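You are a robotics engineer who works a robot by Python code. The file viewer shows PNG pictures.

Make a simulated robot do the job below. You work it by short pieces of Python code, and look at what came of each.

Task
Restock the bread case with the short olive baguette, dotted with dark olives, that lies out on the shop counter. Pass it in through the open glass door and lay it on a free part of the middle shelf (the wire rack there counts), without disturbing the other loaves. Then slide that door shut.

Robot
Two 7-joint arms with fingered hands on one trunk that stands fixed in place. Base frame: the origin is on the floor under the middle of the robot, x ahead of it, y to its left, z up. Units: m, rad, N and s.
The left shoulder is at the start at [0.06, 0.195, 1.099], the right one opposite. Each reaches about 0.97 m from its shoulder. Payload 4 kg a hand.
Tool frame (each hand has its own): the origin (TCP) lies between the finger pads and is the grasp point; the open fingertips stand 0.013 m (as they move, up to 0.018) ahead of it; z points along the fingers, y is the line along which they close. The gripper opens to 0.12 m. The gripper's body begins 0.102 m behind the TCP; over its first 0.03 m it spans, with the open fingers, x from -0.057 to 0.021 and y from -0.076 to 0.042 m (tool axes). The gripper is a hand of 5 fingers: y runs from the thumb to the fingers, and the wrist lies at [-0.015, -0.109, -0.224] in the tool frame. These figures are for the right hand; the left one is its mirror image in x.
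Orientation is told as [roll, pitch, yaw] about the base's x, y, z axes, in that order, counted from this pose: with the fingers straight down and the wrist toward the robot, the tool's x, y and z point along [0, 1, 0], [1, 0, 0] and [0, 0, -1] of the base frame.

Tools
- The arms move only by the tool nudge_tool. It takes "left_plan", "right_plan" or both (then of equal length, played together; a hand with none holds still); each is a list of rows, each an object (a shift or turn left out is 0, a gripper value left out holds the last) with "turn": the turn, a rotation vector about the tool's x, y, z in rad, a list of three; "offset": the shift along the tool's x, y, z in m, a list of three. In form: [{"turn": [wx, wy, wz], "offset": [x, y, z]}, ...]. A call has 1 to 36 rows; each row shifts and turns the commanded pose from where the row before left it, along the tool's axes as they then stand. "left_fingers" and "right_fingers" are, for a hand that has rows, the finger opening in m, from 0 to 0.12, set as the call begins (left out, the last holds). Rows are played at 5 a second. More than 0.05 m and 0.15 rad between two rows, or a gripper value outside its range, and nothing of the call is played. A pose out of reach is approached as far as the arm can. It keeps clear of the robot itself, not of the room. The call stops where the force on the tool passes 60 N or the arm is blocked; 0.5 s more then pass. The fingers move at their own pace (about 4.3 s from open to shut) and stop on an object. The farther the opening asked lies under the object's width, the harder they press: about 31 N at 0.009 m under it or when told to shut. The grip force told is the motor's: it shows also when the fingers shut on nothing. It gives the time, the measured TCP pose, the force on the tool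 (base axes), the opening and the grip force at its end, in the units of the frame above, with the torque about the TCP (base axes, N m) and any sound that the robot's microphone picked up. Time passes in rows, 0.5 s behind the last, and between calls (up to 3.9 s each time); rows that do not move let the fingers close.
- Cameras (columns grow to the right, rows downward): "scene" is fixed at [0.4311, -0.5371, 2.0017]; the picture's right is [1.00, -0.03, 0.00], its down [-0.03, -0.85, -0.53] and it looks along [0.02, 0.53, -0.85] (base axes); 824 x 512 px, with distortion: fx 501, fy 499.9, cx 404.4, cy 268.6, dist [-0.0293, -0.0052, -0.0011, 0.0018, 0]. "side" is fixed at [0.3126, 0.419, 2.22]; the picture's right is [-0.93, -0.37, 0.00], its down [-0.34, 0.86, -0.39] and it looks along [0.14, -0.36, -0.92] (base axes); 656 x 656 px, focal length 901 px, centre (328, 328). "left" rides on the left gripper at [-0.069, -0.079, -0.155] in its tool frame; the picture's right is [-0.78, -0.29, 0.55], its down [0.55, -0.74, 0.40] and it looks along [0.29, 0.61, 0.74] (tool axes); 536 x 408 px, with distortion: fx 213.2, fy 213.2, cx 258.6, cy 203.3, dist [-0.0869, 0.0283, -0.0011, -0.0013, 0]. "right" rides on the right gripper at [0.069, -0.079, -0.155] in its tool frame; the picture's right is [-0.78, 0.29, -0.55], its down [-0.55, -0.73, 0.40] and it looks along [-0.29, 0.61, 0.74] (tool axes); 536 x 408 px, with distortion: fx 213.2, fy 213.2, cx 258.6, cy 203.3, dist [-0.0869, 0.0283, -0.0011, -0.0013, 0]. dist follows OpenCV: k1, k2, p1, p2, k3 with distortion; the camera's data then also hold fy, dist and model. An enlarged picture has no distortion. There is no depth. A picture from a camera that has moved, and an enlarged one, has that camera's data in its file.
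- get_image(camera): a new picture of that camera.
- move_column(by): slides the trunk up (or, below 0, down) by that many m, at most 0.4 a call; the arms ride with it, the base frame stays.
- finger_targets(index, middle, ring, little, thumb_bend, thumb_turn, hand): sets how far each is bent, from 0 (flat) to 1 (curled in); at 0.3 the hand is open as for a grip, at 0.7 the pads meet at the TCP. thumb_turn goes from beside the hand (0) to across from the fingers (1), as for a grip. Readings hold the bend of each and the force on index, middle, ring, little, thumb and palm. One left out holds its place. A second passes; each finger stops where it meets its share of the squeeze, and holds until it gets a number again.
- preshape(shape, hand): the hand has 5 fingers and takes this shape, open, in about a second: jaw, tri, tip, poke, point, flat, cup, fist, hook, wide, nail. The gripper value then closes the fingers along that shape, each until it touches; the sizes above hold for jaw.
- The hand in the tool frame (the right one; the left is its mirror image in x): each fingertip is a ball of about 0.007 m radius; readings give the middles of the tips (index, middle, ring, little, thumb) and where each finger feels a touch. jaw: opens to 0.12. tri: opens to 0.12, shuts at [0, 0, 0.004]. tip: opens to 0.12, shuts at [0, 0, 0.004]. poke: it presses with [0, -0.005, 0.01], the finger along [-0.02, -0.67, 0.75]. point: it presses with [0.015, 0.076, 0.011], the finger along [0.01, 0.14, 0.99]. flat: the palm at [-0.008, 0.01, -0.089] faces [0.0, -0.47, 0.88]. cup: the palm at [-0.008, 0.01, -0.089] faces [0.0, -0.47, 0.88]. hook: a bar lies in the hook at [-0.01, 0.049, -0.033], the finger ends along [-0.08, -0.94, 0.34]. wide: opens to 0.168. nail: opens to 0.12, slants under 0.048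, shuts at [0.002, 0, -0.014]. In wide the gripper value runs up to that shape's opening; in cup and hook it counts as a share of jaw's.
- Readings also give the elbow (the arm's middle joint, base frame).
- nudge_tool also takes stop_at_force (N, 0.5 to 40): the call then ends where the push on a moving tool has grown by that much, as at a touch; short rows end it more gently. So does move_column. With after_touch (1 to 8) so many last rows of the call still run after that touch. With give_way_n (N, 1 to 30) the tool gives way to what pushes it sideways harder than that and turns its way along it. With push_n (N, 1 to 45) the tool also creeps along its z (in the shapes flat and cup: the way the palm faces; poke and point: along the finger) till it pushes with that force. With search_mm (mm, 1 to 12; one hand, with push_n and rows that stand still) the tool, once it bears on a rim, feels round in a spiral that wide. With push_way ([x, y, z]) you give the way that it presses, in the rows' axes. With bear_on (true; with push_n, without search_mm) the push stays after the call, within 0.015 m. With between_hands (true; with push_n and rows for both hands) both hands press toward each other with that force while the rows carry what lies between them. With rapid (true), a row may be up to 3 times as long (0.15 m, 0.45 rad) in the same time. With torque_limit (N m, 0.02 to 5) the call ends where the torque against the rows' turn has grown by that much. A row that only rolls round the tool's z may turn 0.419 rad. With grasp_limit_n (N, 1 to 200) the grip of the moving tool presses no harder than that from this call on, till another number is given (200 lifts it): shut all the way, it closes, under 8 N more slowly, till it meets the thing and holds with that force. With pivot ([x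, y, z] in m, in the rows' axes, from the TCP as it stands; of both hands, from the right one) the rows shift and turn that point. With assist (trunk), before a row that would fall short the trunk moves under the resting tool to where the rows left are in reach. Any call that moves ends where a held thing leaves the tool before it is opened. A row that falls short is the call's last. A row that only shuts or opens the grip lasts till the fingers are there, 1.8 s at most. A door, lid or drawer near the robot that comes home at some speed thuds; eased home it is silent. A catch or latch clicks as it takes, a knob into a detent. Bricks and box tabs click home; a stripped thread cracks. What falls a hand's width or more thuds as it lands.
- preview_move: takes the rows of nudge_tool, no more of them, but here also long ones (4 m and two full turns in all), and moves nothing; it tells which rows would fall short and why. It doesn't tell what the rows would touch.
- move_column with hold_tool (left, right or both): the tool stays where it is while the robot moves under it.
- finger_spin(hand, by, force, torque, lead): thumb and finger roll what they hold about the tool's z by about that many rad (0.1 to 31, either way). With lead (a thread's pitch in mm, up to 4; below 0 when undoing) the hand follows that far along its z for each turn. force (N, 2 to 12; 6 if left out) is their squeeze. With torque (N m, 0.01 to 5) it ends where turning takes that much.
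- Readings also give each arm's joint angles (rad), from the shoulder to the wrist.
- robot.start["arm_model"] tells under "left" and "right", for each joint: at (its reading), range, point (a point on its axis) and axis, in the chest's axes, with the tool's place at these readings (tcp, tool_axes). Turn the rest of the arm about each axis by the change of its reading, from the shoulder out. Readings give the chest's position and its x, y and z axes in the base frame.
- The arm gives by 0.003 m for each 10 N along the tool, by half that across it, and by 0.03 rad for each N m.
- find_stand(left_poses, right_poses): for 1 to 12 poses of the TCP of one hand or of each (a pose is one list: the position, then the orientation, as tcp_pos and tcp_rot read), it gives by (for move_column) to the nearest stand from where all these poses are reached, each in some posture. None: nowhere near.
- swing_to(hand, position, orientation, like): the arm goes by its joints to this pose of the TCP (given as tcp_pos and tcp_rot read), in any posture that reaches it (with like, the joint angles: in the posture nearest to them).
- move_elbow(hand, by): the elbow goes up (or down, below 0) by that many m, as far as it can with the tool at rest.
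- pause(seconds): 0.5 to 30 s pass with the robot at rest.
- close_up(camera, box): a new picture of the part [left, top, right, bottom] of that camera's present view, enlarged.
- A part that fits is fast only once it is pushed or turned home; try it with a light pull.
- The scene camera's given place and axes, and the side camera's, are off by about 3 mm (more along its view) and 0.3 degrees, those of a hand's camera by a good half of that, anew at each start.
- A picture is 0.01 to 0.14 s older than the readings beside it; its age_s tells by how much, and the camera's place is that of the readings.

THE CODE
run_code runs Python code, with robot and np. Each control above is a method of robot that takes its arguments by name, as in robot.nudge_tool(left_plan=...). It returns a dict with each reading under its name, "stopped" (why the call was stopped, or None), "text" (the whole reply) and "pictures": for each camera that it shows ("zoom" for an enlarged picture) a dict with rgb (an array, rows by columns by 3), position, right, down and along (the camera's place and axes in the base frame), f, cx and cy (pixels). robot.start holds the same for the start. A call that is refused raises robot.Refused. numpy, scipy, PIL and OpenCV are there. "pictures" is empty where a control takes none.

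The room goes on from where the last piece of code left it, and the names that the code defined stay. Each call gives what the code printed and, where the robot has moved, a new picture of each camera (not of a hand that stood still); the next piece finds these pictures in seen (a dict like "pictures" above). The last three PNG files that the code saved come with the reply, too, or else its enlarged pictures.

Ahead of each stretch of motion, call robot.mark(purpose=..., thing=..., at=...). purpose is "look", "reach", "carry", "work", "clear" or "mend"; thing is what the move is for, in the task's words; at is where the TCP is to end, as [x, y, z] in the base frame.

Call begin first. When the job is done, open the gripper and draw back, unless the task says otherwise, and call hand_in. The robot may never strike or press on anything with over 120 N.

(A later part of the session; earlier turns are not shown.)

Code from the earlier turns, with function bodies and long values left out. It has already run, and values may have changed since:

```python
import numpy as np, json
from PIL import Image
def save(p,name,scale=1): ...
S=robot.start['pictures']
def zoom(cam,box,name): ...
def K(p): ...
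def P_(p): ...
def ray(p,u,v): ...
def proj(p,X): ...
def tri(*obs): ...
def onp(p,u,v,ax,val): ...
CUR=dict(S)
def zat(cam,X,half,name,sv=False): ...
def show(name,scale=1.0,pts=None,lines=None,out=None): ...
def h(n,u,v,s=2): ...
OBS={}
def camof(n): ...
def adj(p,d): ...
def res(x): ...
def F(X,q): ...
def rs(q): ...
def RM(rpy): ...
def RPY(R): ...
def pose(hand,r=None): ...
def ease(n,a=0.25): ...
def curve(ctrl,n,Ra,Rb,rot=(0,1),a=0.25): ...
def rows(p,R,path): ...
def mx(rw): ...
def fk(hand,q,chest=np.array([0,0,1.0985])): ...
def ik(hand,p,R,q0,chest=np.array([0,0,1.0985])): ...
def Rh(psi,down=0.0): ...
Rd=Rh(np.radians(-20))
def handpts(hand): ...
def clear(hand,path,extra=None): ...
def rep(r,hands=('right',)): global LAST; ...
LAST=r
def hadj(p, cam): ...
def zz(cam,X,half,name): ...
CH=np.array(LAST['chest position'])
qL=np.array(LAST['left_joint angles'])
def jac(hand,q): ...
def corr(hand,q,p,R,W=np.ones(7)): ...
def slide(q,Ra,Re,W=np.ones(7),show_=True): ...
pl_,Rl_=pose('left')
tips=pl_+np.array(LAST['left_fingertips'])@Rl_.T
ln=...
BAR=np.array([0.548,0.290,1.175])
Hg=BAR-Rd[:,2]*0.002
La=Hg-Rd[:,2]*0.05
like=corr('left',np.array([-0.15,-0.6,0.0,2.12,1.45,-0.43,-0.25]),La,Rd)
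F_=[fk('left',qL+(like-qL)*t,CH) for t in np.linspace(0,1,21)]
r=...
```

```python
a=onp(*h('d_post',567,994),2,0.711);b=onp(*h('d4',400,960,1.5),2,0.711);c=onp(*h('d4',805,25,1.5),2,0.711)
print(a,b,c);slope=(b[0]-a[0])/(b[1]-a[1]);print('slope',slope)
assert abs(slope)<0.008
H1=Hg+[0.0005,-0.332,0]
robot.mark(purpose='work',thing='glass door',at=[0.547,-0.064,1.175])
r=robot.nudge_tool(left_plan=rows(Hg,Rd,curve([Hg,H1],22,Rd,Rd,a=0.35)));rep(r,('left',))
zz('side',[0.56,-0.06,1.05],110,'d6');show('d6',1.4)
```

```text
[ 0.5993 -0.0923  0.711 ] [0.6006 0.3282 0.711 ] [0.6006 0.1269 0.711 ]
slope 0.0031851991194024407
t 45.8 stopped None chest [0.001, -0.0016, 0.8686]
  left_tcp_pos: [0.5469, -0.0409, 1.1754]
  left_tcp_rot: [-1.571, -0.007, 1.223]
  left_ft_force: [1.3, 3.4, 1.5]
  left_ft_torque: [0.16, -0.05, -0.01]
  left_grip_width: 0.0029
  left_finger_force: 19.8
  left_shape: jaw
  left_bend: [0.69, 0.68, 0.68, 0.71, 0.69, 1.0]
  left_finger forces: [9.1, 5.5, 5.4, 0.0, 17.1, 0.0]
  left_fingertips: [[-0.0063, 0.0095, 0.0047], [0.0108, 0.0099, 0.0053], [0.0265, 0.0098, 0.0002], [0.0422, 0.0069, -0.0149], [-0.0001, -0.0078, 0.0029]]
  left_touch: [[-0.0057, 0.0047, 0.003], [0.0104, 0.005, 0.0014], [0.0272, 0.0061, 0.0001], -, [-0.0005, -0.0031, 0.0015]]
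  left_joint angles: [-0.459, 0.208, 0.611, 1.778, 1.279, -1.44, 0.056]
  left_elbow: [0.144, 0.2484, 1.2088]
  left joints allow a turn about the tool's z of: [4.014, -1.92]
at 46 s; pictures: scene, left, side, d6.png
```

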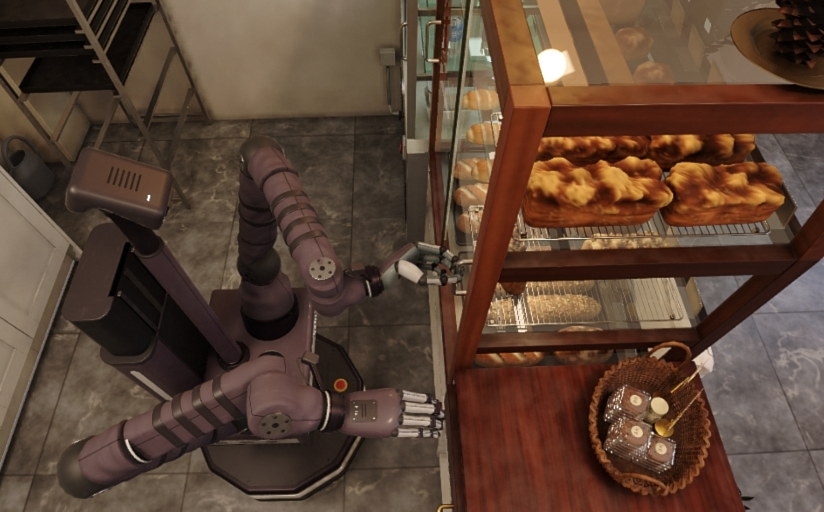

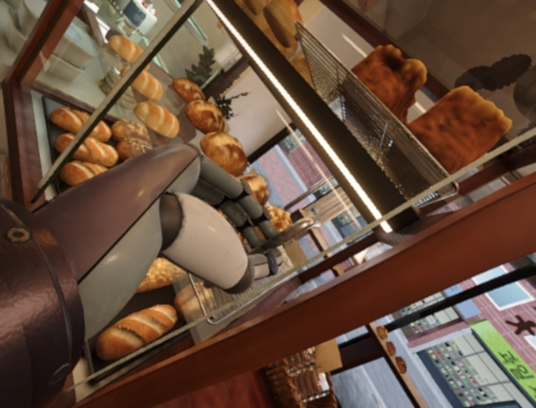

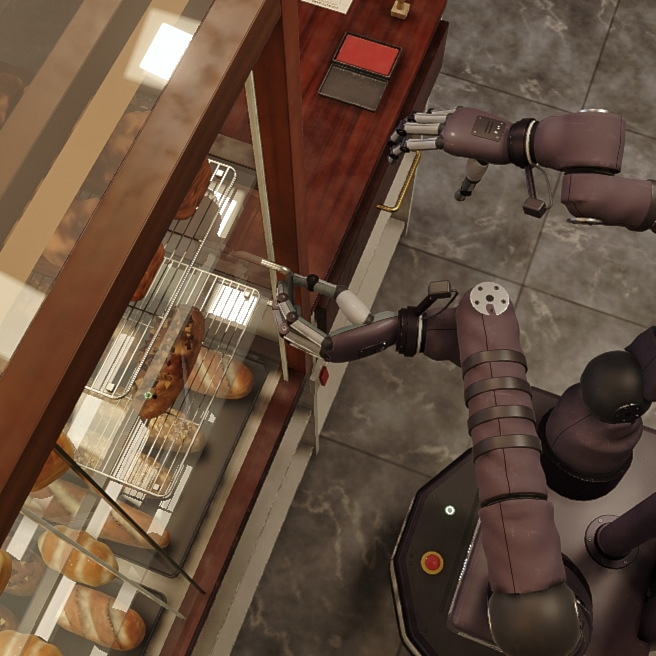

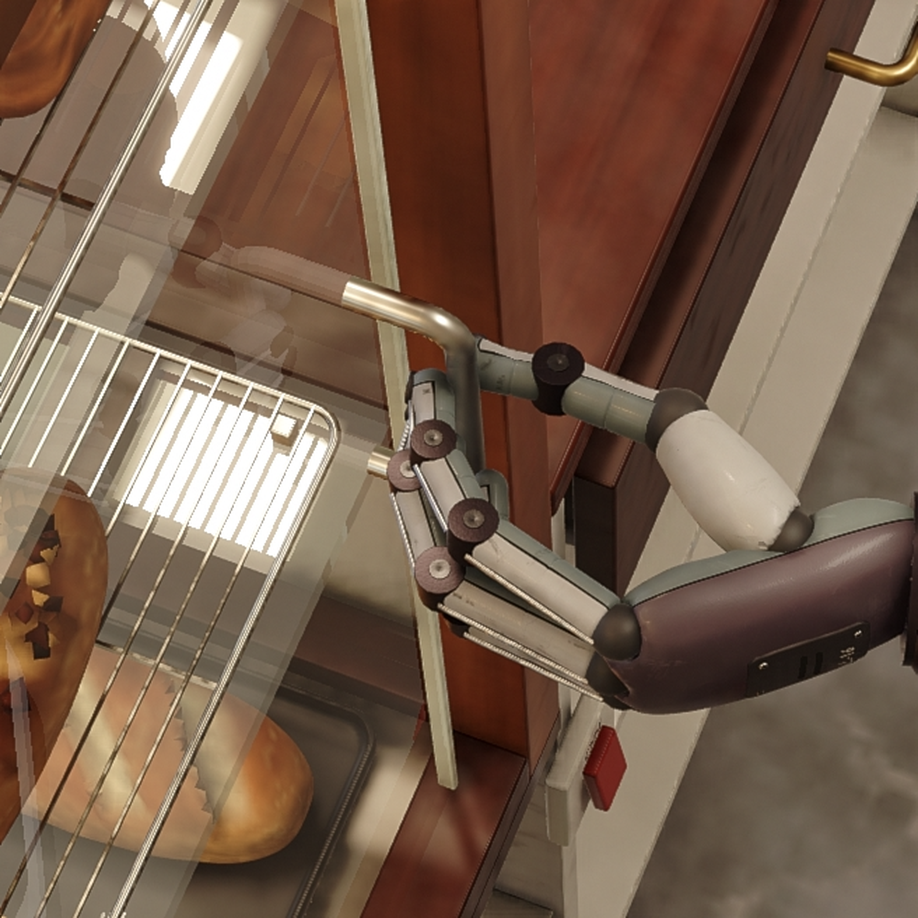

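```python
print('door edge',onp(*h('d6',448,787),2,0.7153))
pp=[(H1-[0,d,0],Rd) for d in np.cumsum([.004]*3+[.003]*2+[.002]*7)]
r=robot.nudge_tool(left_plan=rows(H1,Rd,pp),stop_at_force=7);rep(r,('left',))
zz('side',[0.58,-0.09,0.76],55,'d7');show('d7',1.4)
```

```text
door edge [ 0.683  -0.1464  0.7153]
t 48.5 stopped stopped in row 11 (left hand): the force on the tool changed by as much as was asked; the commanded pose now lies on the row's line, as far along as the tool got chest [0.0003, 0.0001, 0.8695]
  left_tcp_pos: [0.546, -0.062, 1.1747]
  left_tcp_rot: [-1.569, -0.009, 1.231]
  left_ft_force: [1.8, 2.3, 0.3]
  left_ft_torque: [0.15, -0.04, -0.01]
  left_grip_width: 0.0027
  left_finger_force: 19.6
  left_shape: jaw
  left_bend: [0.68, 0.68, 0.68, 0.71, 0.7, 1.0]
  left_finger forces: [9.1, 5.1, 5.3, 0.0, 16.1, 0.0]
  left_fingertips: [[-0.0059, 0.0105, 0.0051], [0.0108, 0.0099, 0.0053], [0.0267, 0.0112, -0.0004], [0.0422, 0.0069, -0.0149], [-0.0007, -0.0072, 0.0035]]
  left_touch: [[-0.0056, 0.0062, 0.0018], [0.0112, 0.0063, 0.0018], [0.027, 0.0077, -0.0007], -, [0.0004, -0.003, 0.0014]]
  left_joint angles: [-0.501, 0.274, 0.618, 1.726, 1.257, -1.499, 0.045]
  left_elbow: [0.1589, 0.2334, 1.2088]
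  left joints allow a turn about the tool's z of: [3.316, -1.92]
  stopped in row 11 (left hand): the force on the tool changed by as much as was asked; the commanded pose now lies on the row's line, as far along as the tool got
at 48 s; pictures: scene, left, side, d7.png
```

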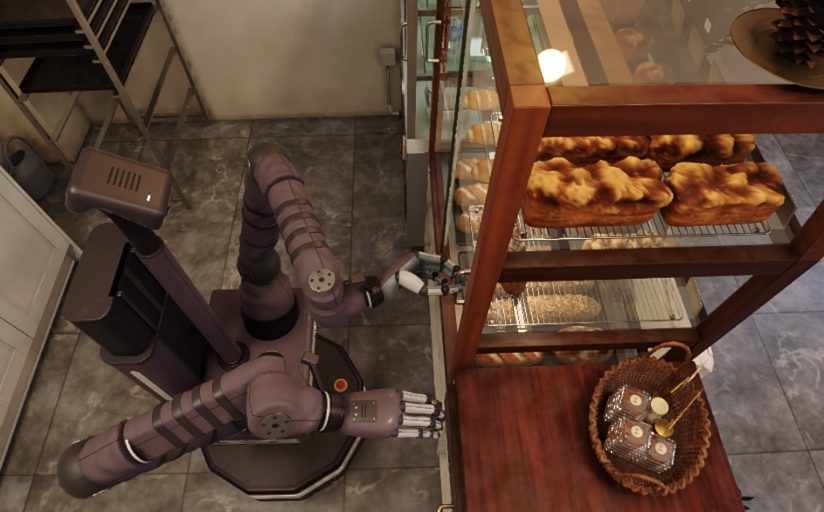

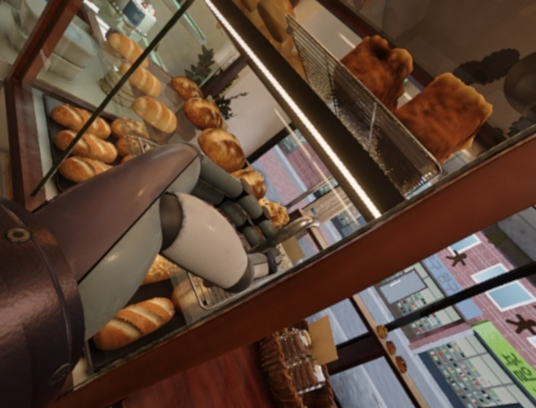

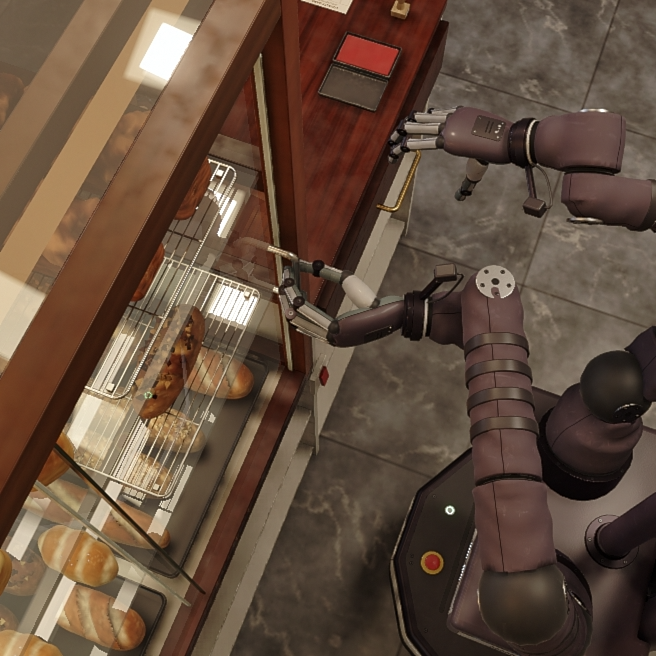

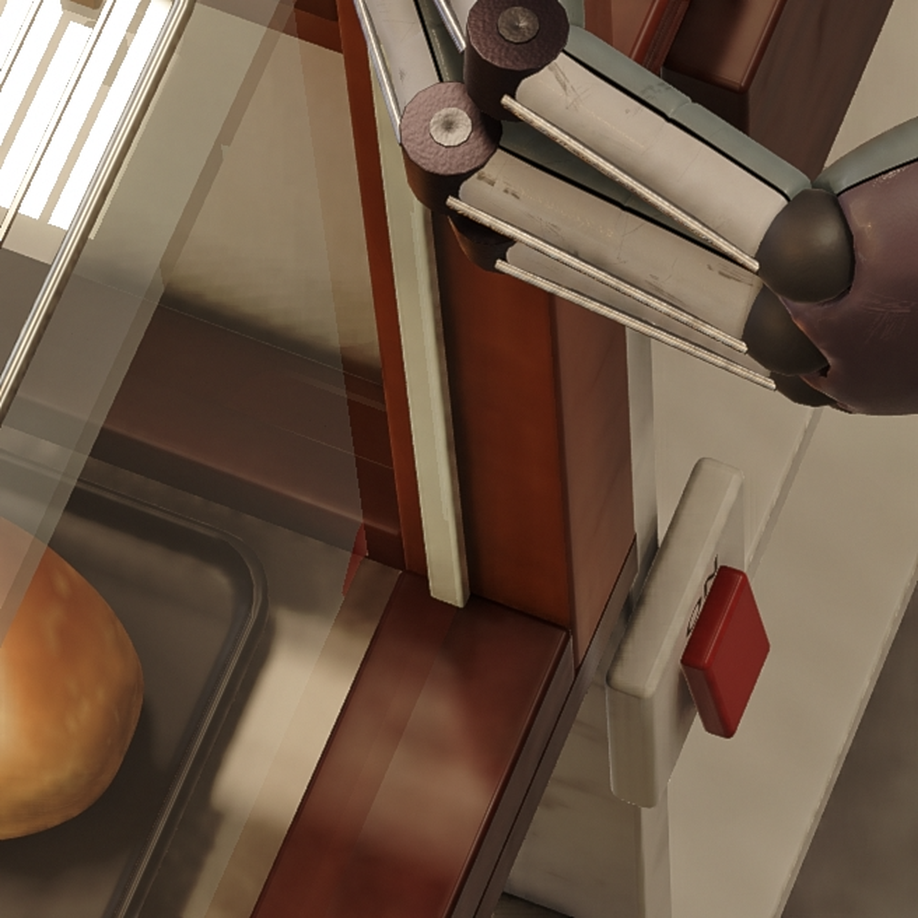

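```python
print('door edge',onp(*h('d7',447,602,1.4),2,0.7153))
pc,Rc=pose('left');LK=pc-Rc[:,2]*0.12
robot.mark(purpose='clear',thing='glass door',at=[float(x) for x in LK])
r=robot.nudge_tool(left_plan=[{'offset':[0,0,0]}],left_fingers=0.026);rep(r,('left',))
if not r['stopped'] and max(r['left_finger forces'])<1:
    r=robot.nudge_tool(left_plan=rows(pc,Rc,curve([pc,LK],7,Rc,Rc,a=0.35)),left_fingers=0.07);rep(r,('left',))
zz('side',[0.58,-0.09,0.76],55,'d8');show('d8',1.4)
```

```text
door edge [ 0.5871 -0.0869  0.7153]
t 50.2 stopped None chest [0.0002, -0.0, 0.8695]
  left_tcp_pos: [0.5468, -0.0624, 1.1744]
  left_tcp_rot: [-1.571, -0.003, 1.221]
  left_ft_force: [0.7, 0.2, 0.1]
  left_mean force: [0.46, 1.0, 0.29]
  left_ft_torque: [0.02, 0.0, -0.01]
  left_grip_width: 0.0271
  left_finger_force: 0.0
  left_shape: jaw
  left_bend: [0.61, 0.61, 0.61, 0.61, 0.61, 1.0]
  left_finger forces: [0.1, 0.0, 0.0, 0.0, 0.0, 0.0]
  left_fingertips: [[-0.0067, 0.0197, 0.0043], [0.0112, 0.0203, 0.0052], [0.0272, 0.0209, 0.0006], [0.0426, 0.0233, -0.0154], [0.0006, -0.0214, 0.0038]]
  left_joint angles: [-0.497, 0.269, 0.62, 1.731, 1.262, -1.489, 0.054]
  left_elbow: [0.1567, 0.2347, 1.2066]
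  left joints allow a turn about the tool's z of: [3.316, -1.92]
t 52.1 stopped None chest [-0.0001, 0.0001, 0.8695]
  left_tcp_pos: [0.4326, -0.0222, 1.1753]
  left_tcp_rot: [-1.571, -0.003, 1.221]
  left_ft_force: [0.0, 0.0, 0.5]
  left_ft_torque: [0.02, 0.0, -0.01]
  left_grip_width: 0.0708
  left_finger_force: 0.0
  left_shape: jaw
  left_bend: [0.47, 0.47, 0.47, 0.47, 0.46, 1.0]
  left_finger forces: [0.1, 0.0, 0.0, 0.0, 0.0, 0.0]
  left_fingertips: [[-0.0065, 0.042, 0.004], [0.0116, 0.0417, 0.0052], [0.0282, 0.043, -0.0004], [0.043, 0.0463, -0.0149], [-0.0002, -0.0424, 0.0036]]
  left_joint angles: [-0.538, -0.016, 0.681, 1.981, 1.457, -1.539, 0.068]
  left_elbow: [0.0684, 0.2831, 1.2103]
  left joints allow a turn about the tool's z of: [3.142, -4.189]
at 52 s; pictures: scene, left, side, d8.png
```

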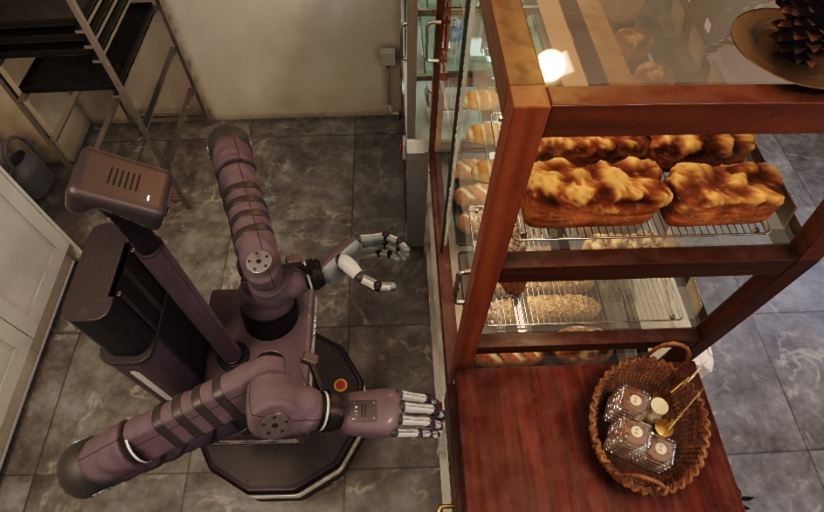

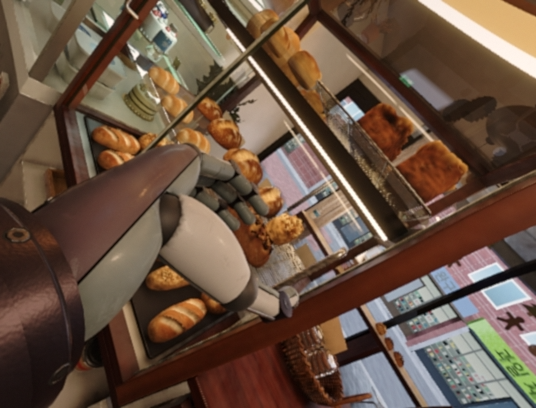

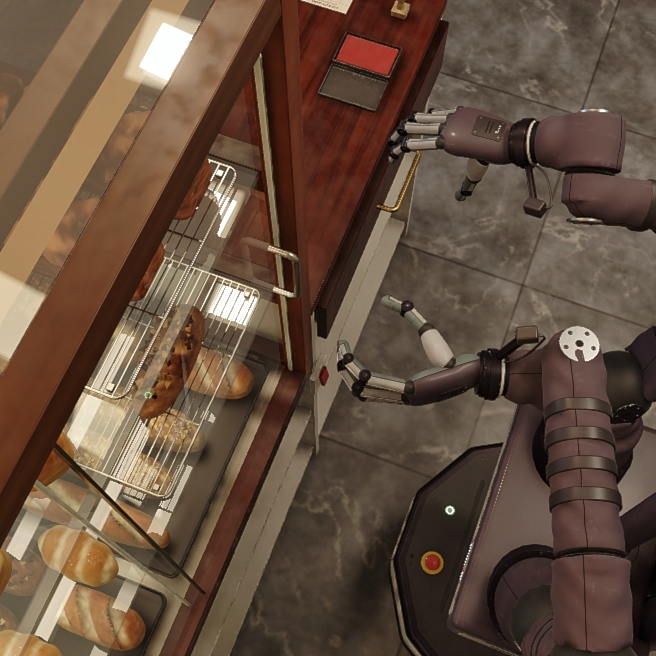

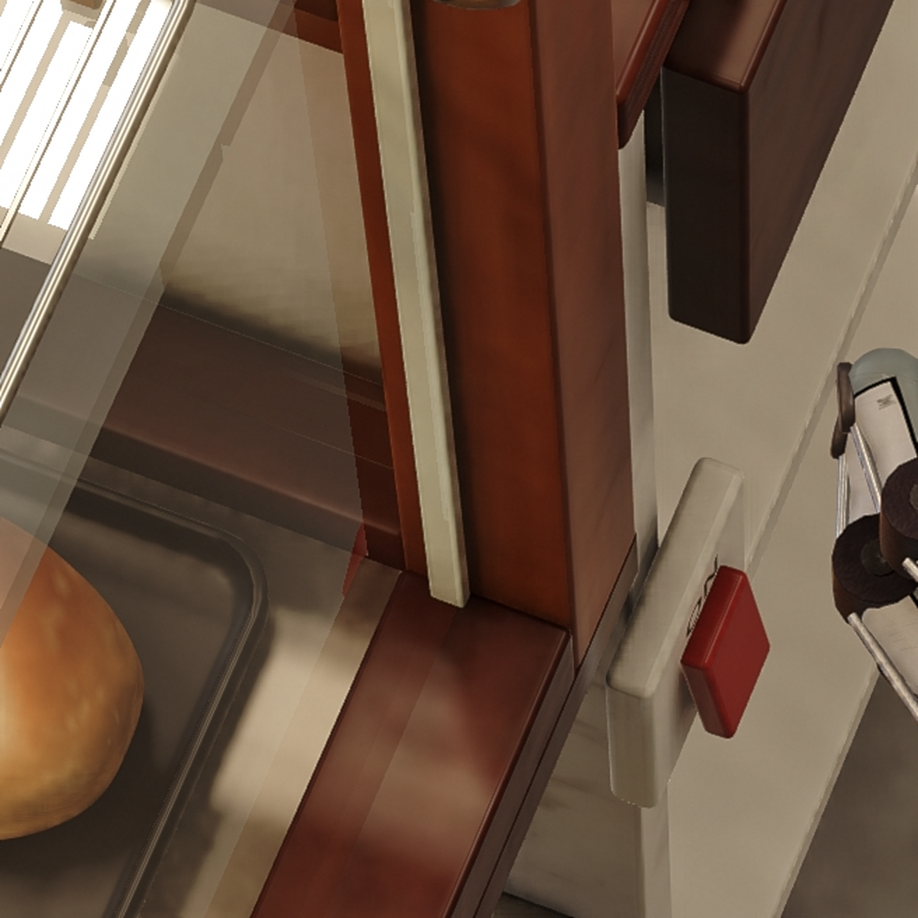

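```python
a=np.hstack([S['scene']['rgb'][:,410:],seen['scene']['rgb'][:,410:]]);Image.fromarray(a.astype(np.uint8)).resize((1490,922),Image.LANCZOS).save('cmp1.png')
a=np.hstack([S['side']['rgb'][:,:450],seen['side']['rgb'][:,:450]]);Image.fromarray(a.astype(np.uint8)).resize((1350,984),Image.LANCZOS).save('cmp2.png')
zz('right',[0.69,0.05,1.05],80,'r9');show('r9',1.8,pts=[tri(*OBS['nut1'])[0],tri(*OBS['nut2'])[0]])
```

```text
at 52 s; pictures: cmp1.png, cmp2.png, r9.png
```

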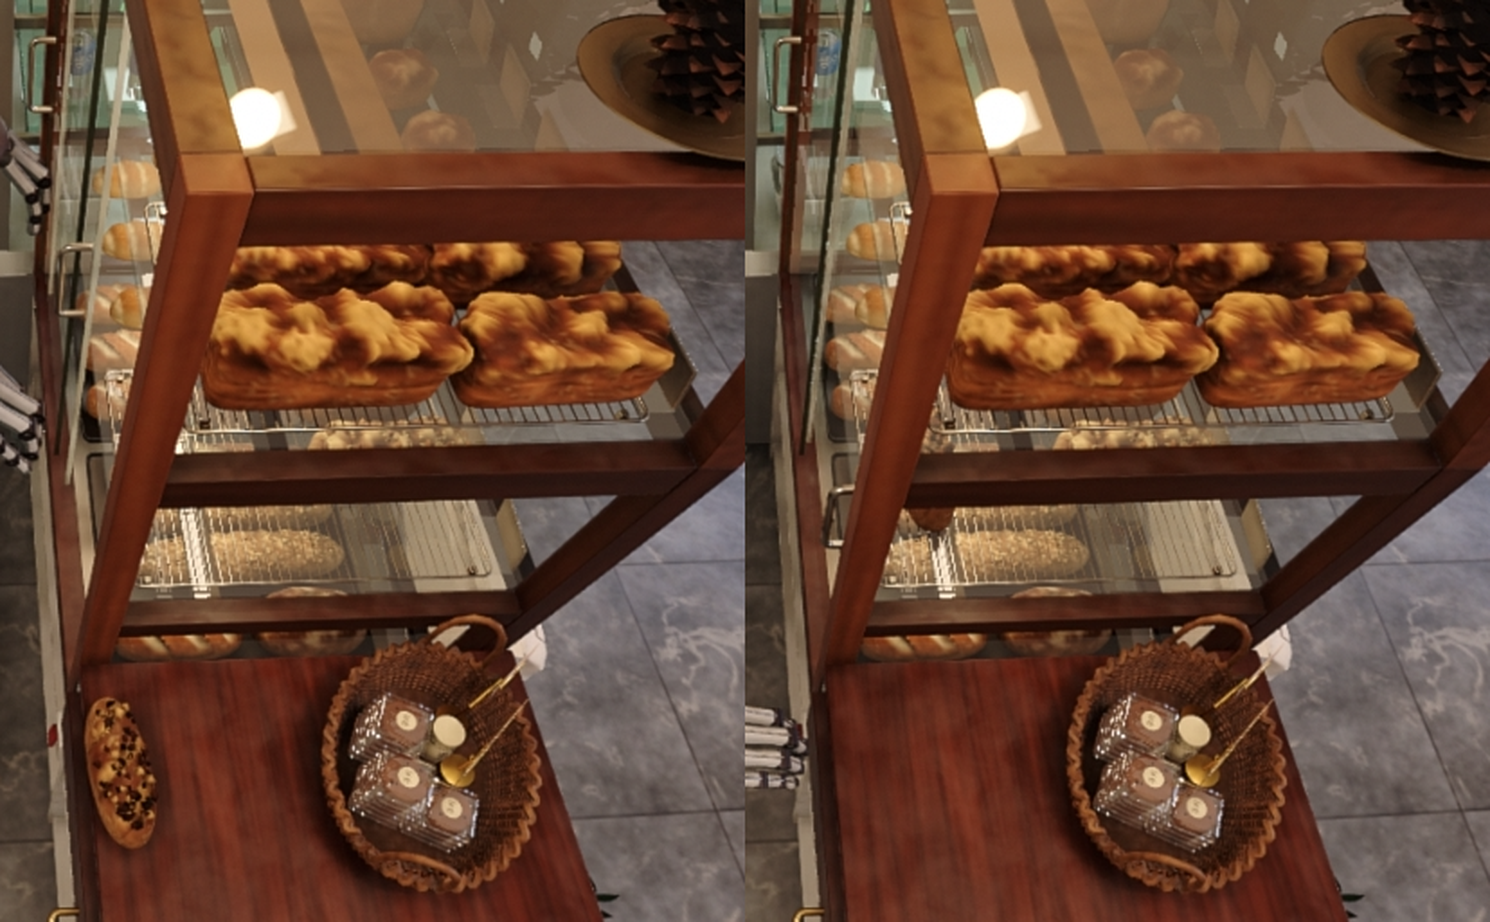

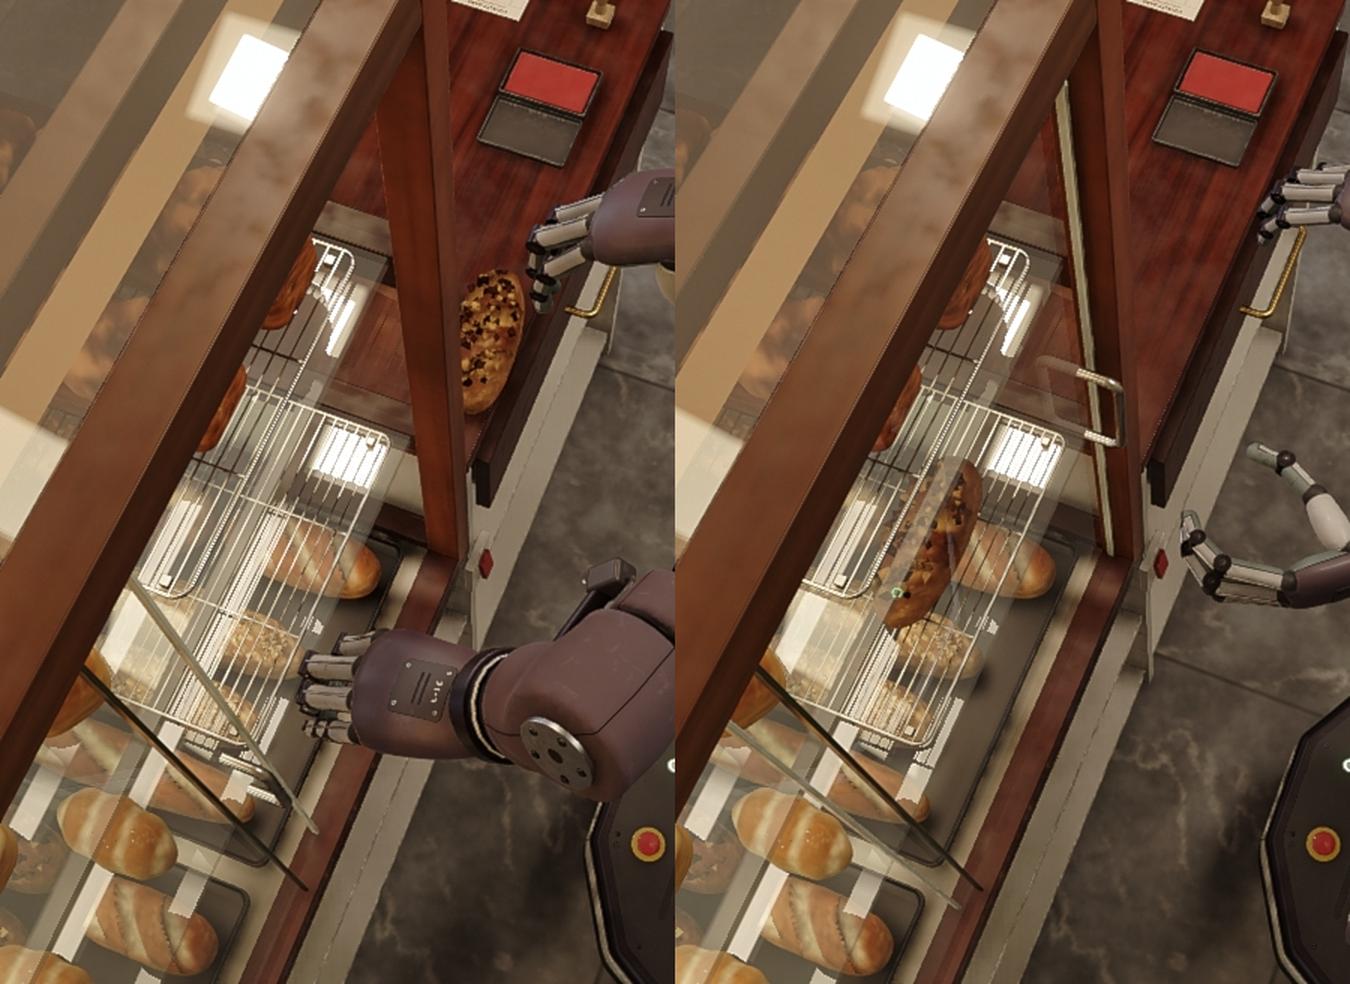

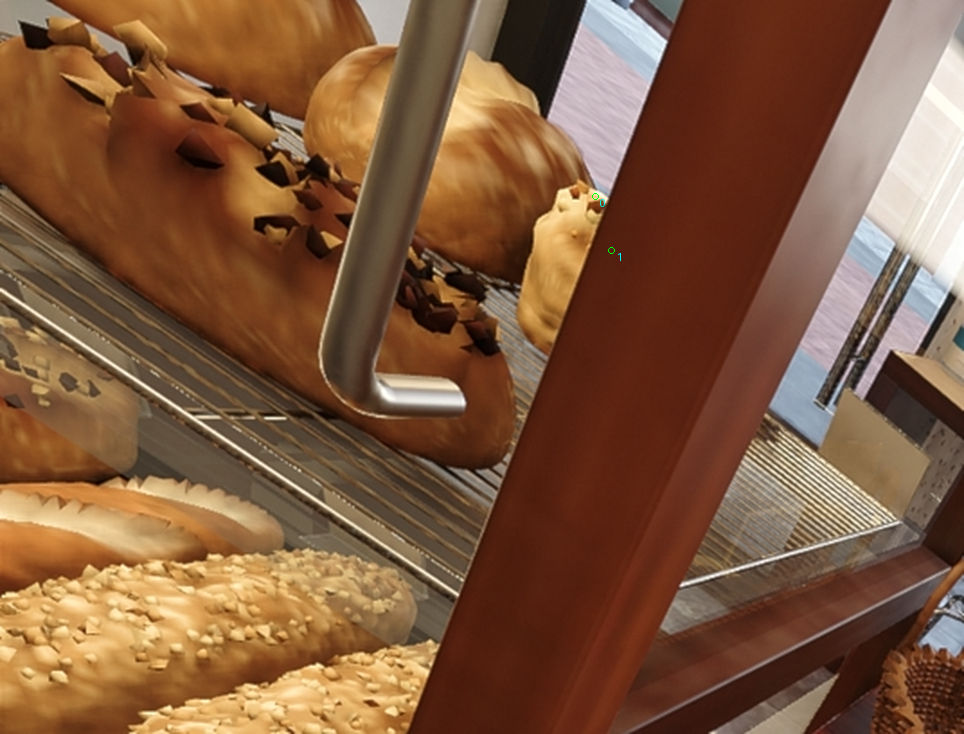

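Request:
hand_in()

```text
Handed in.
```

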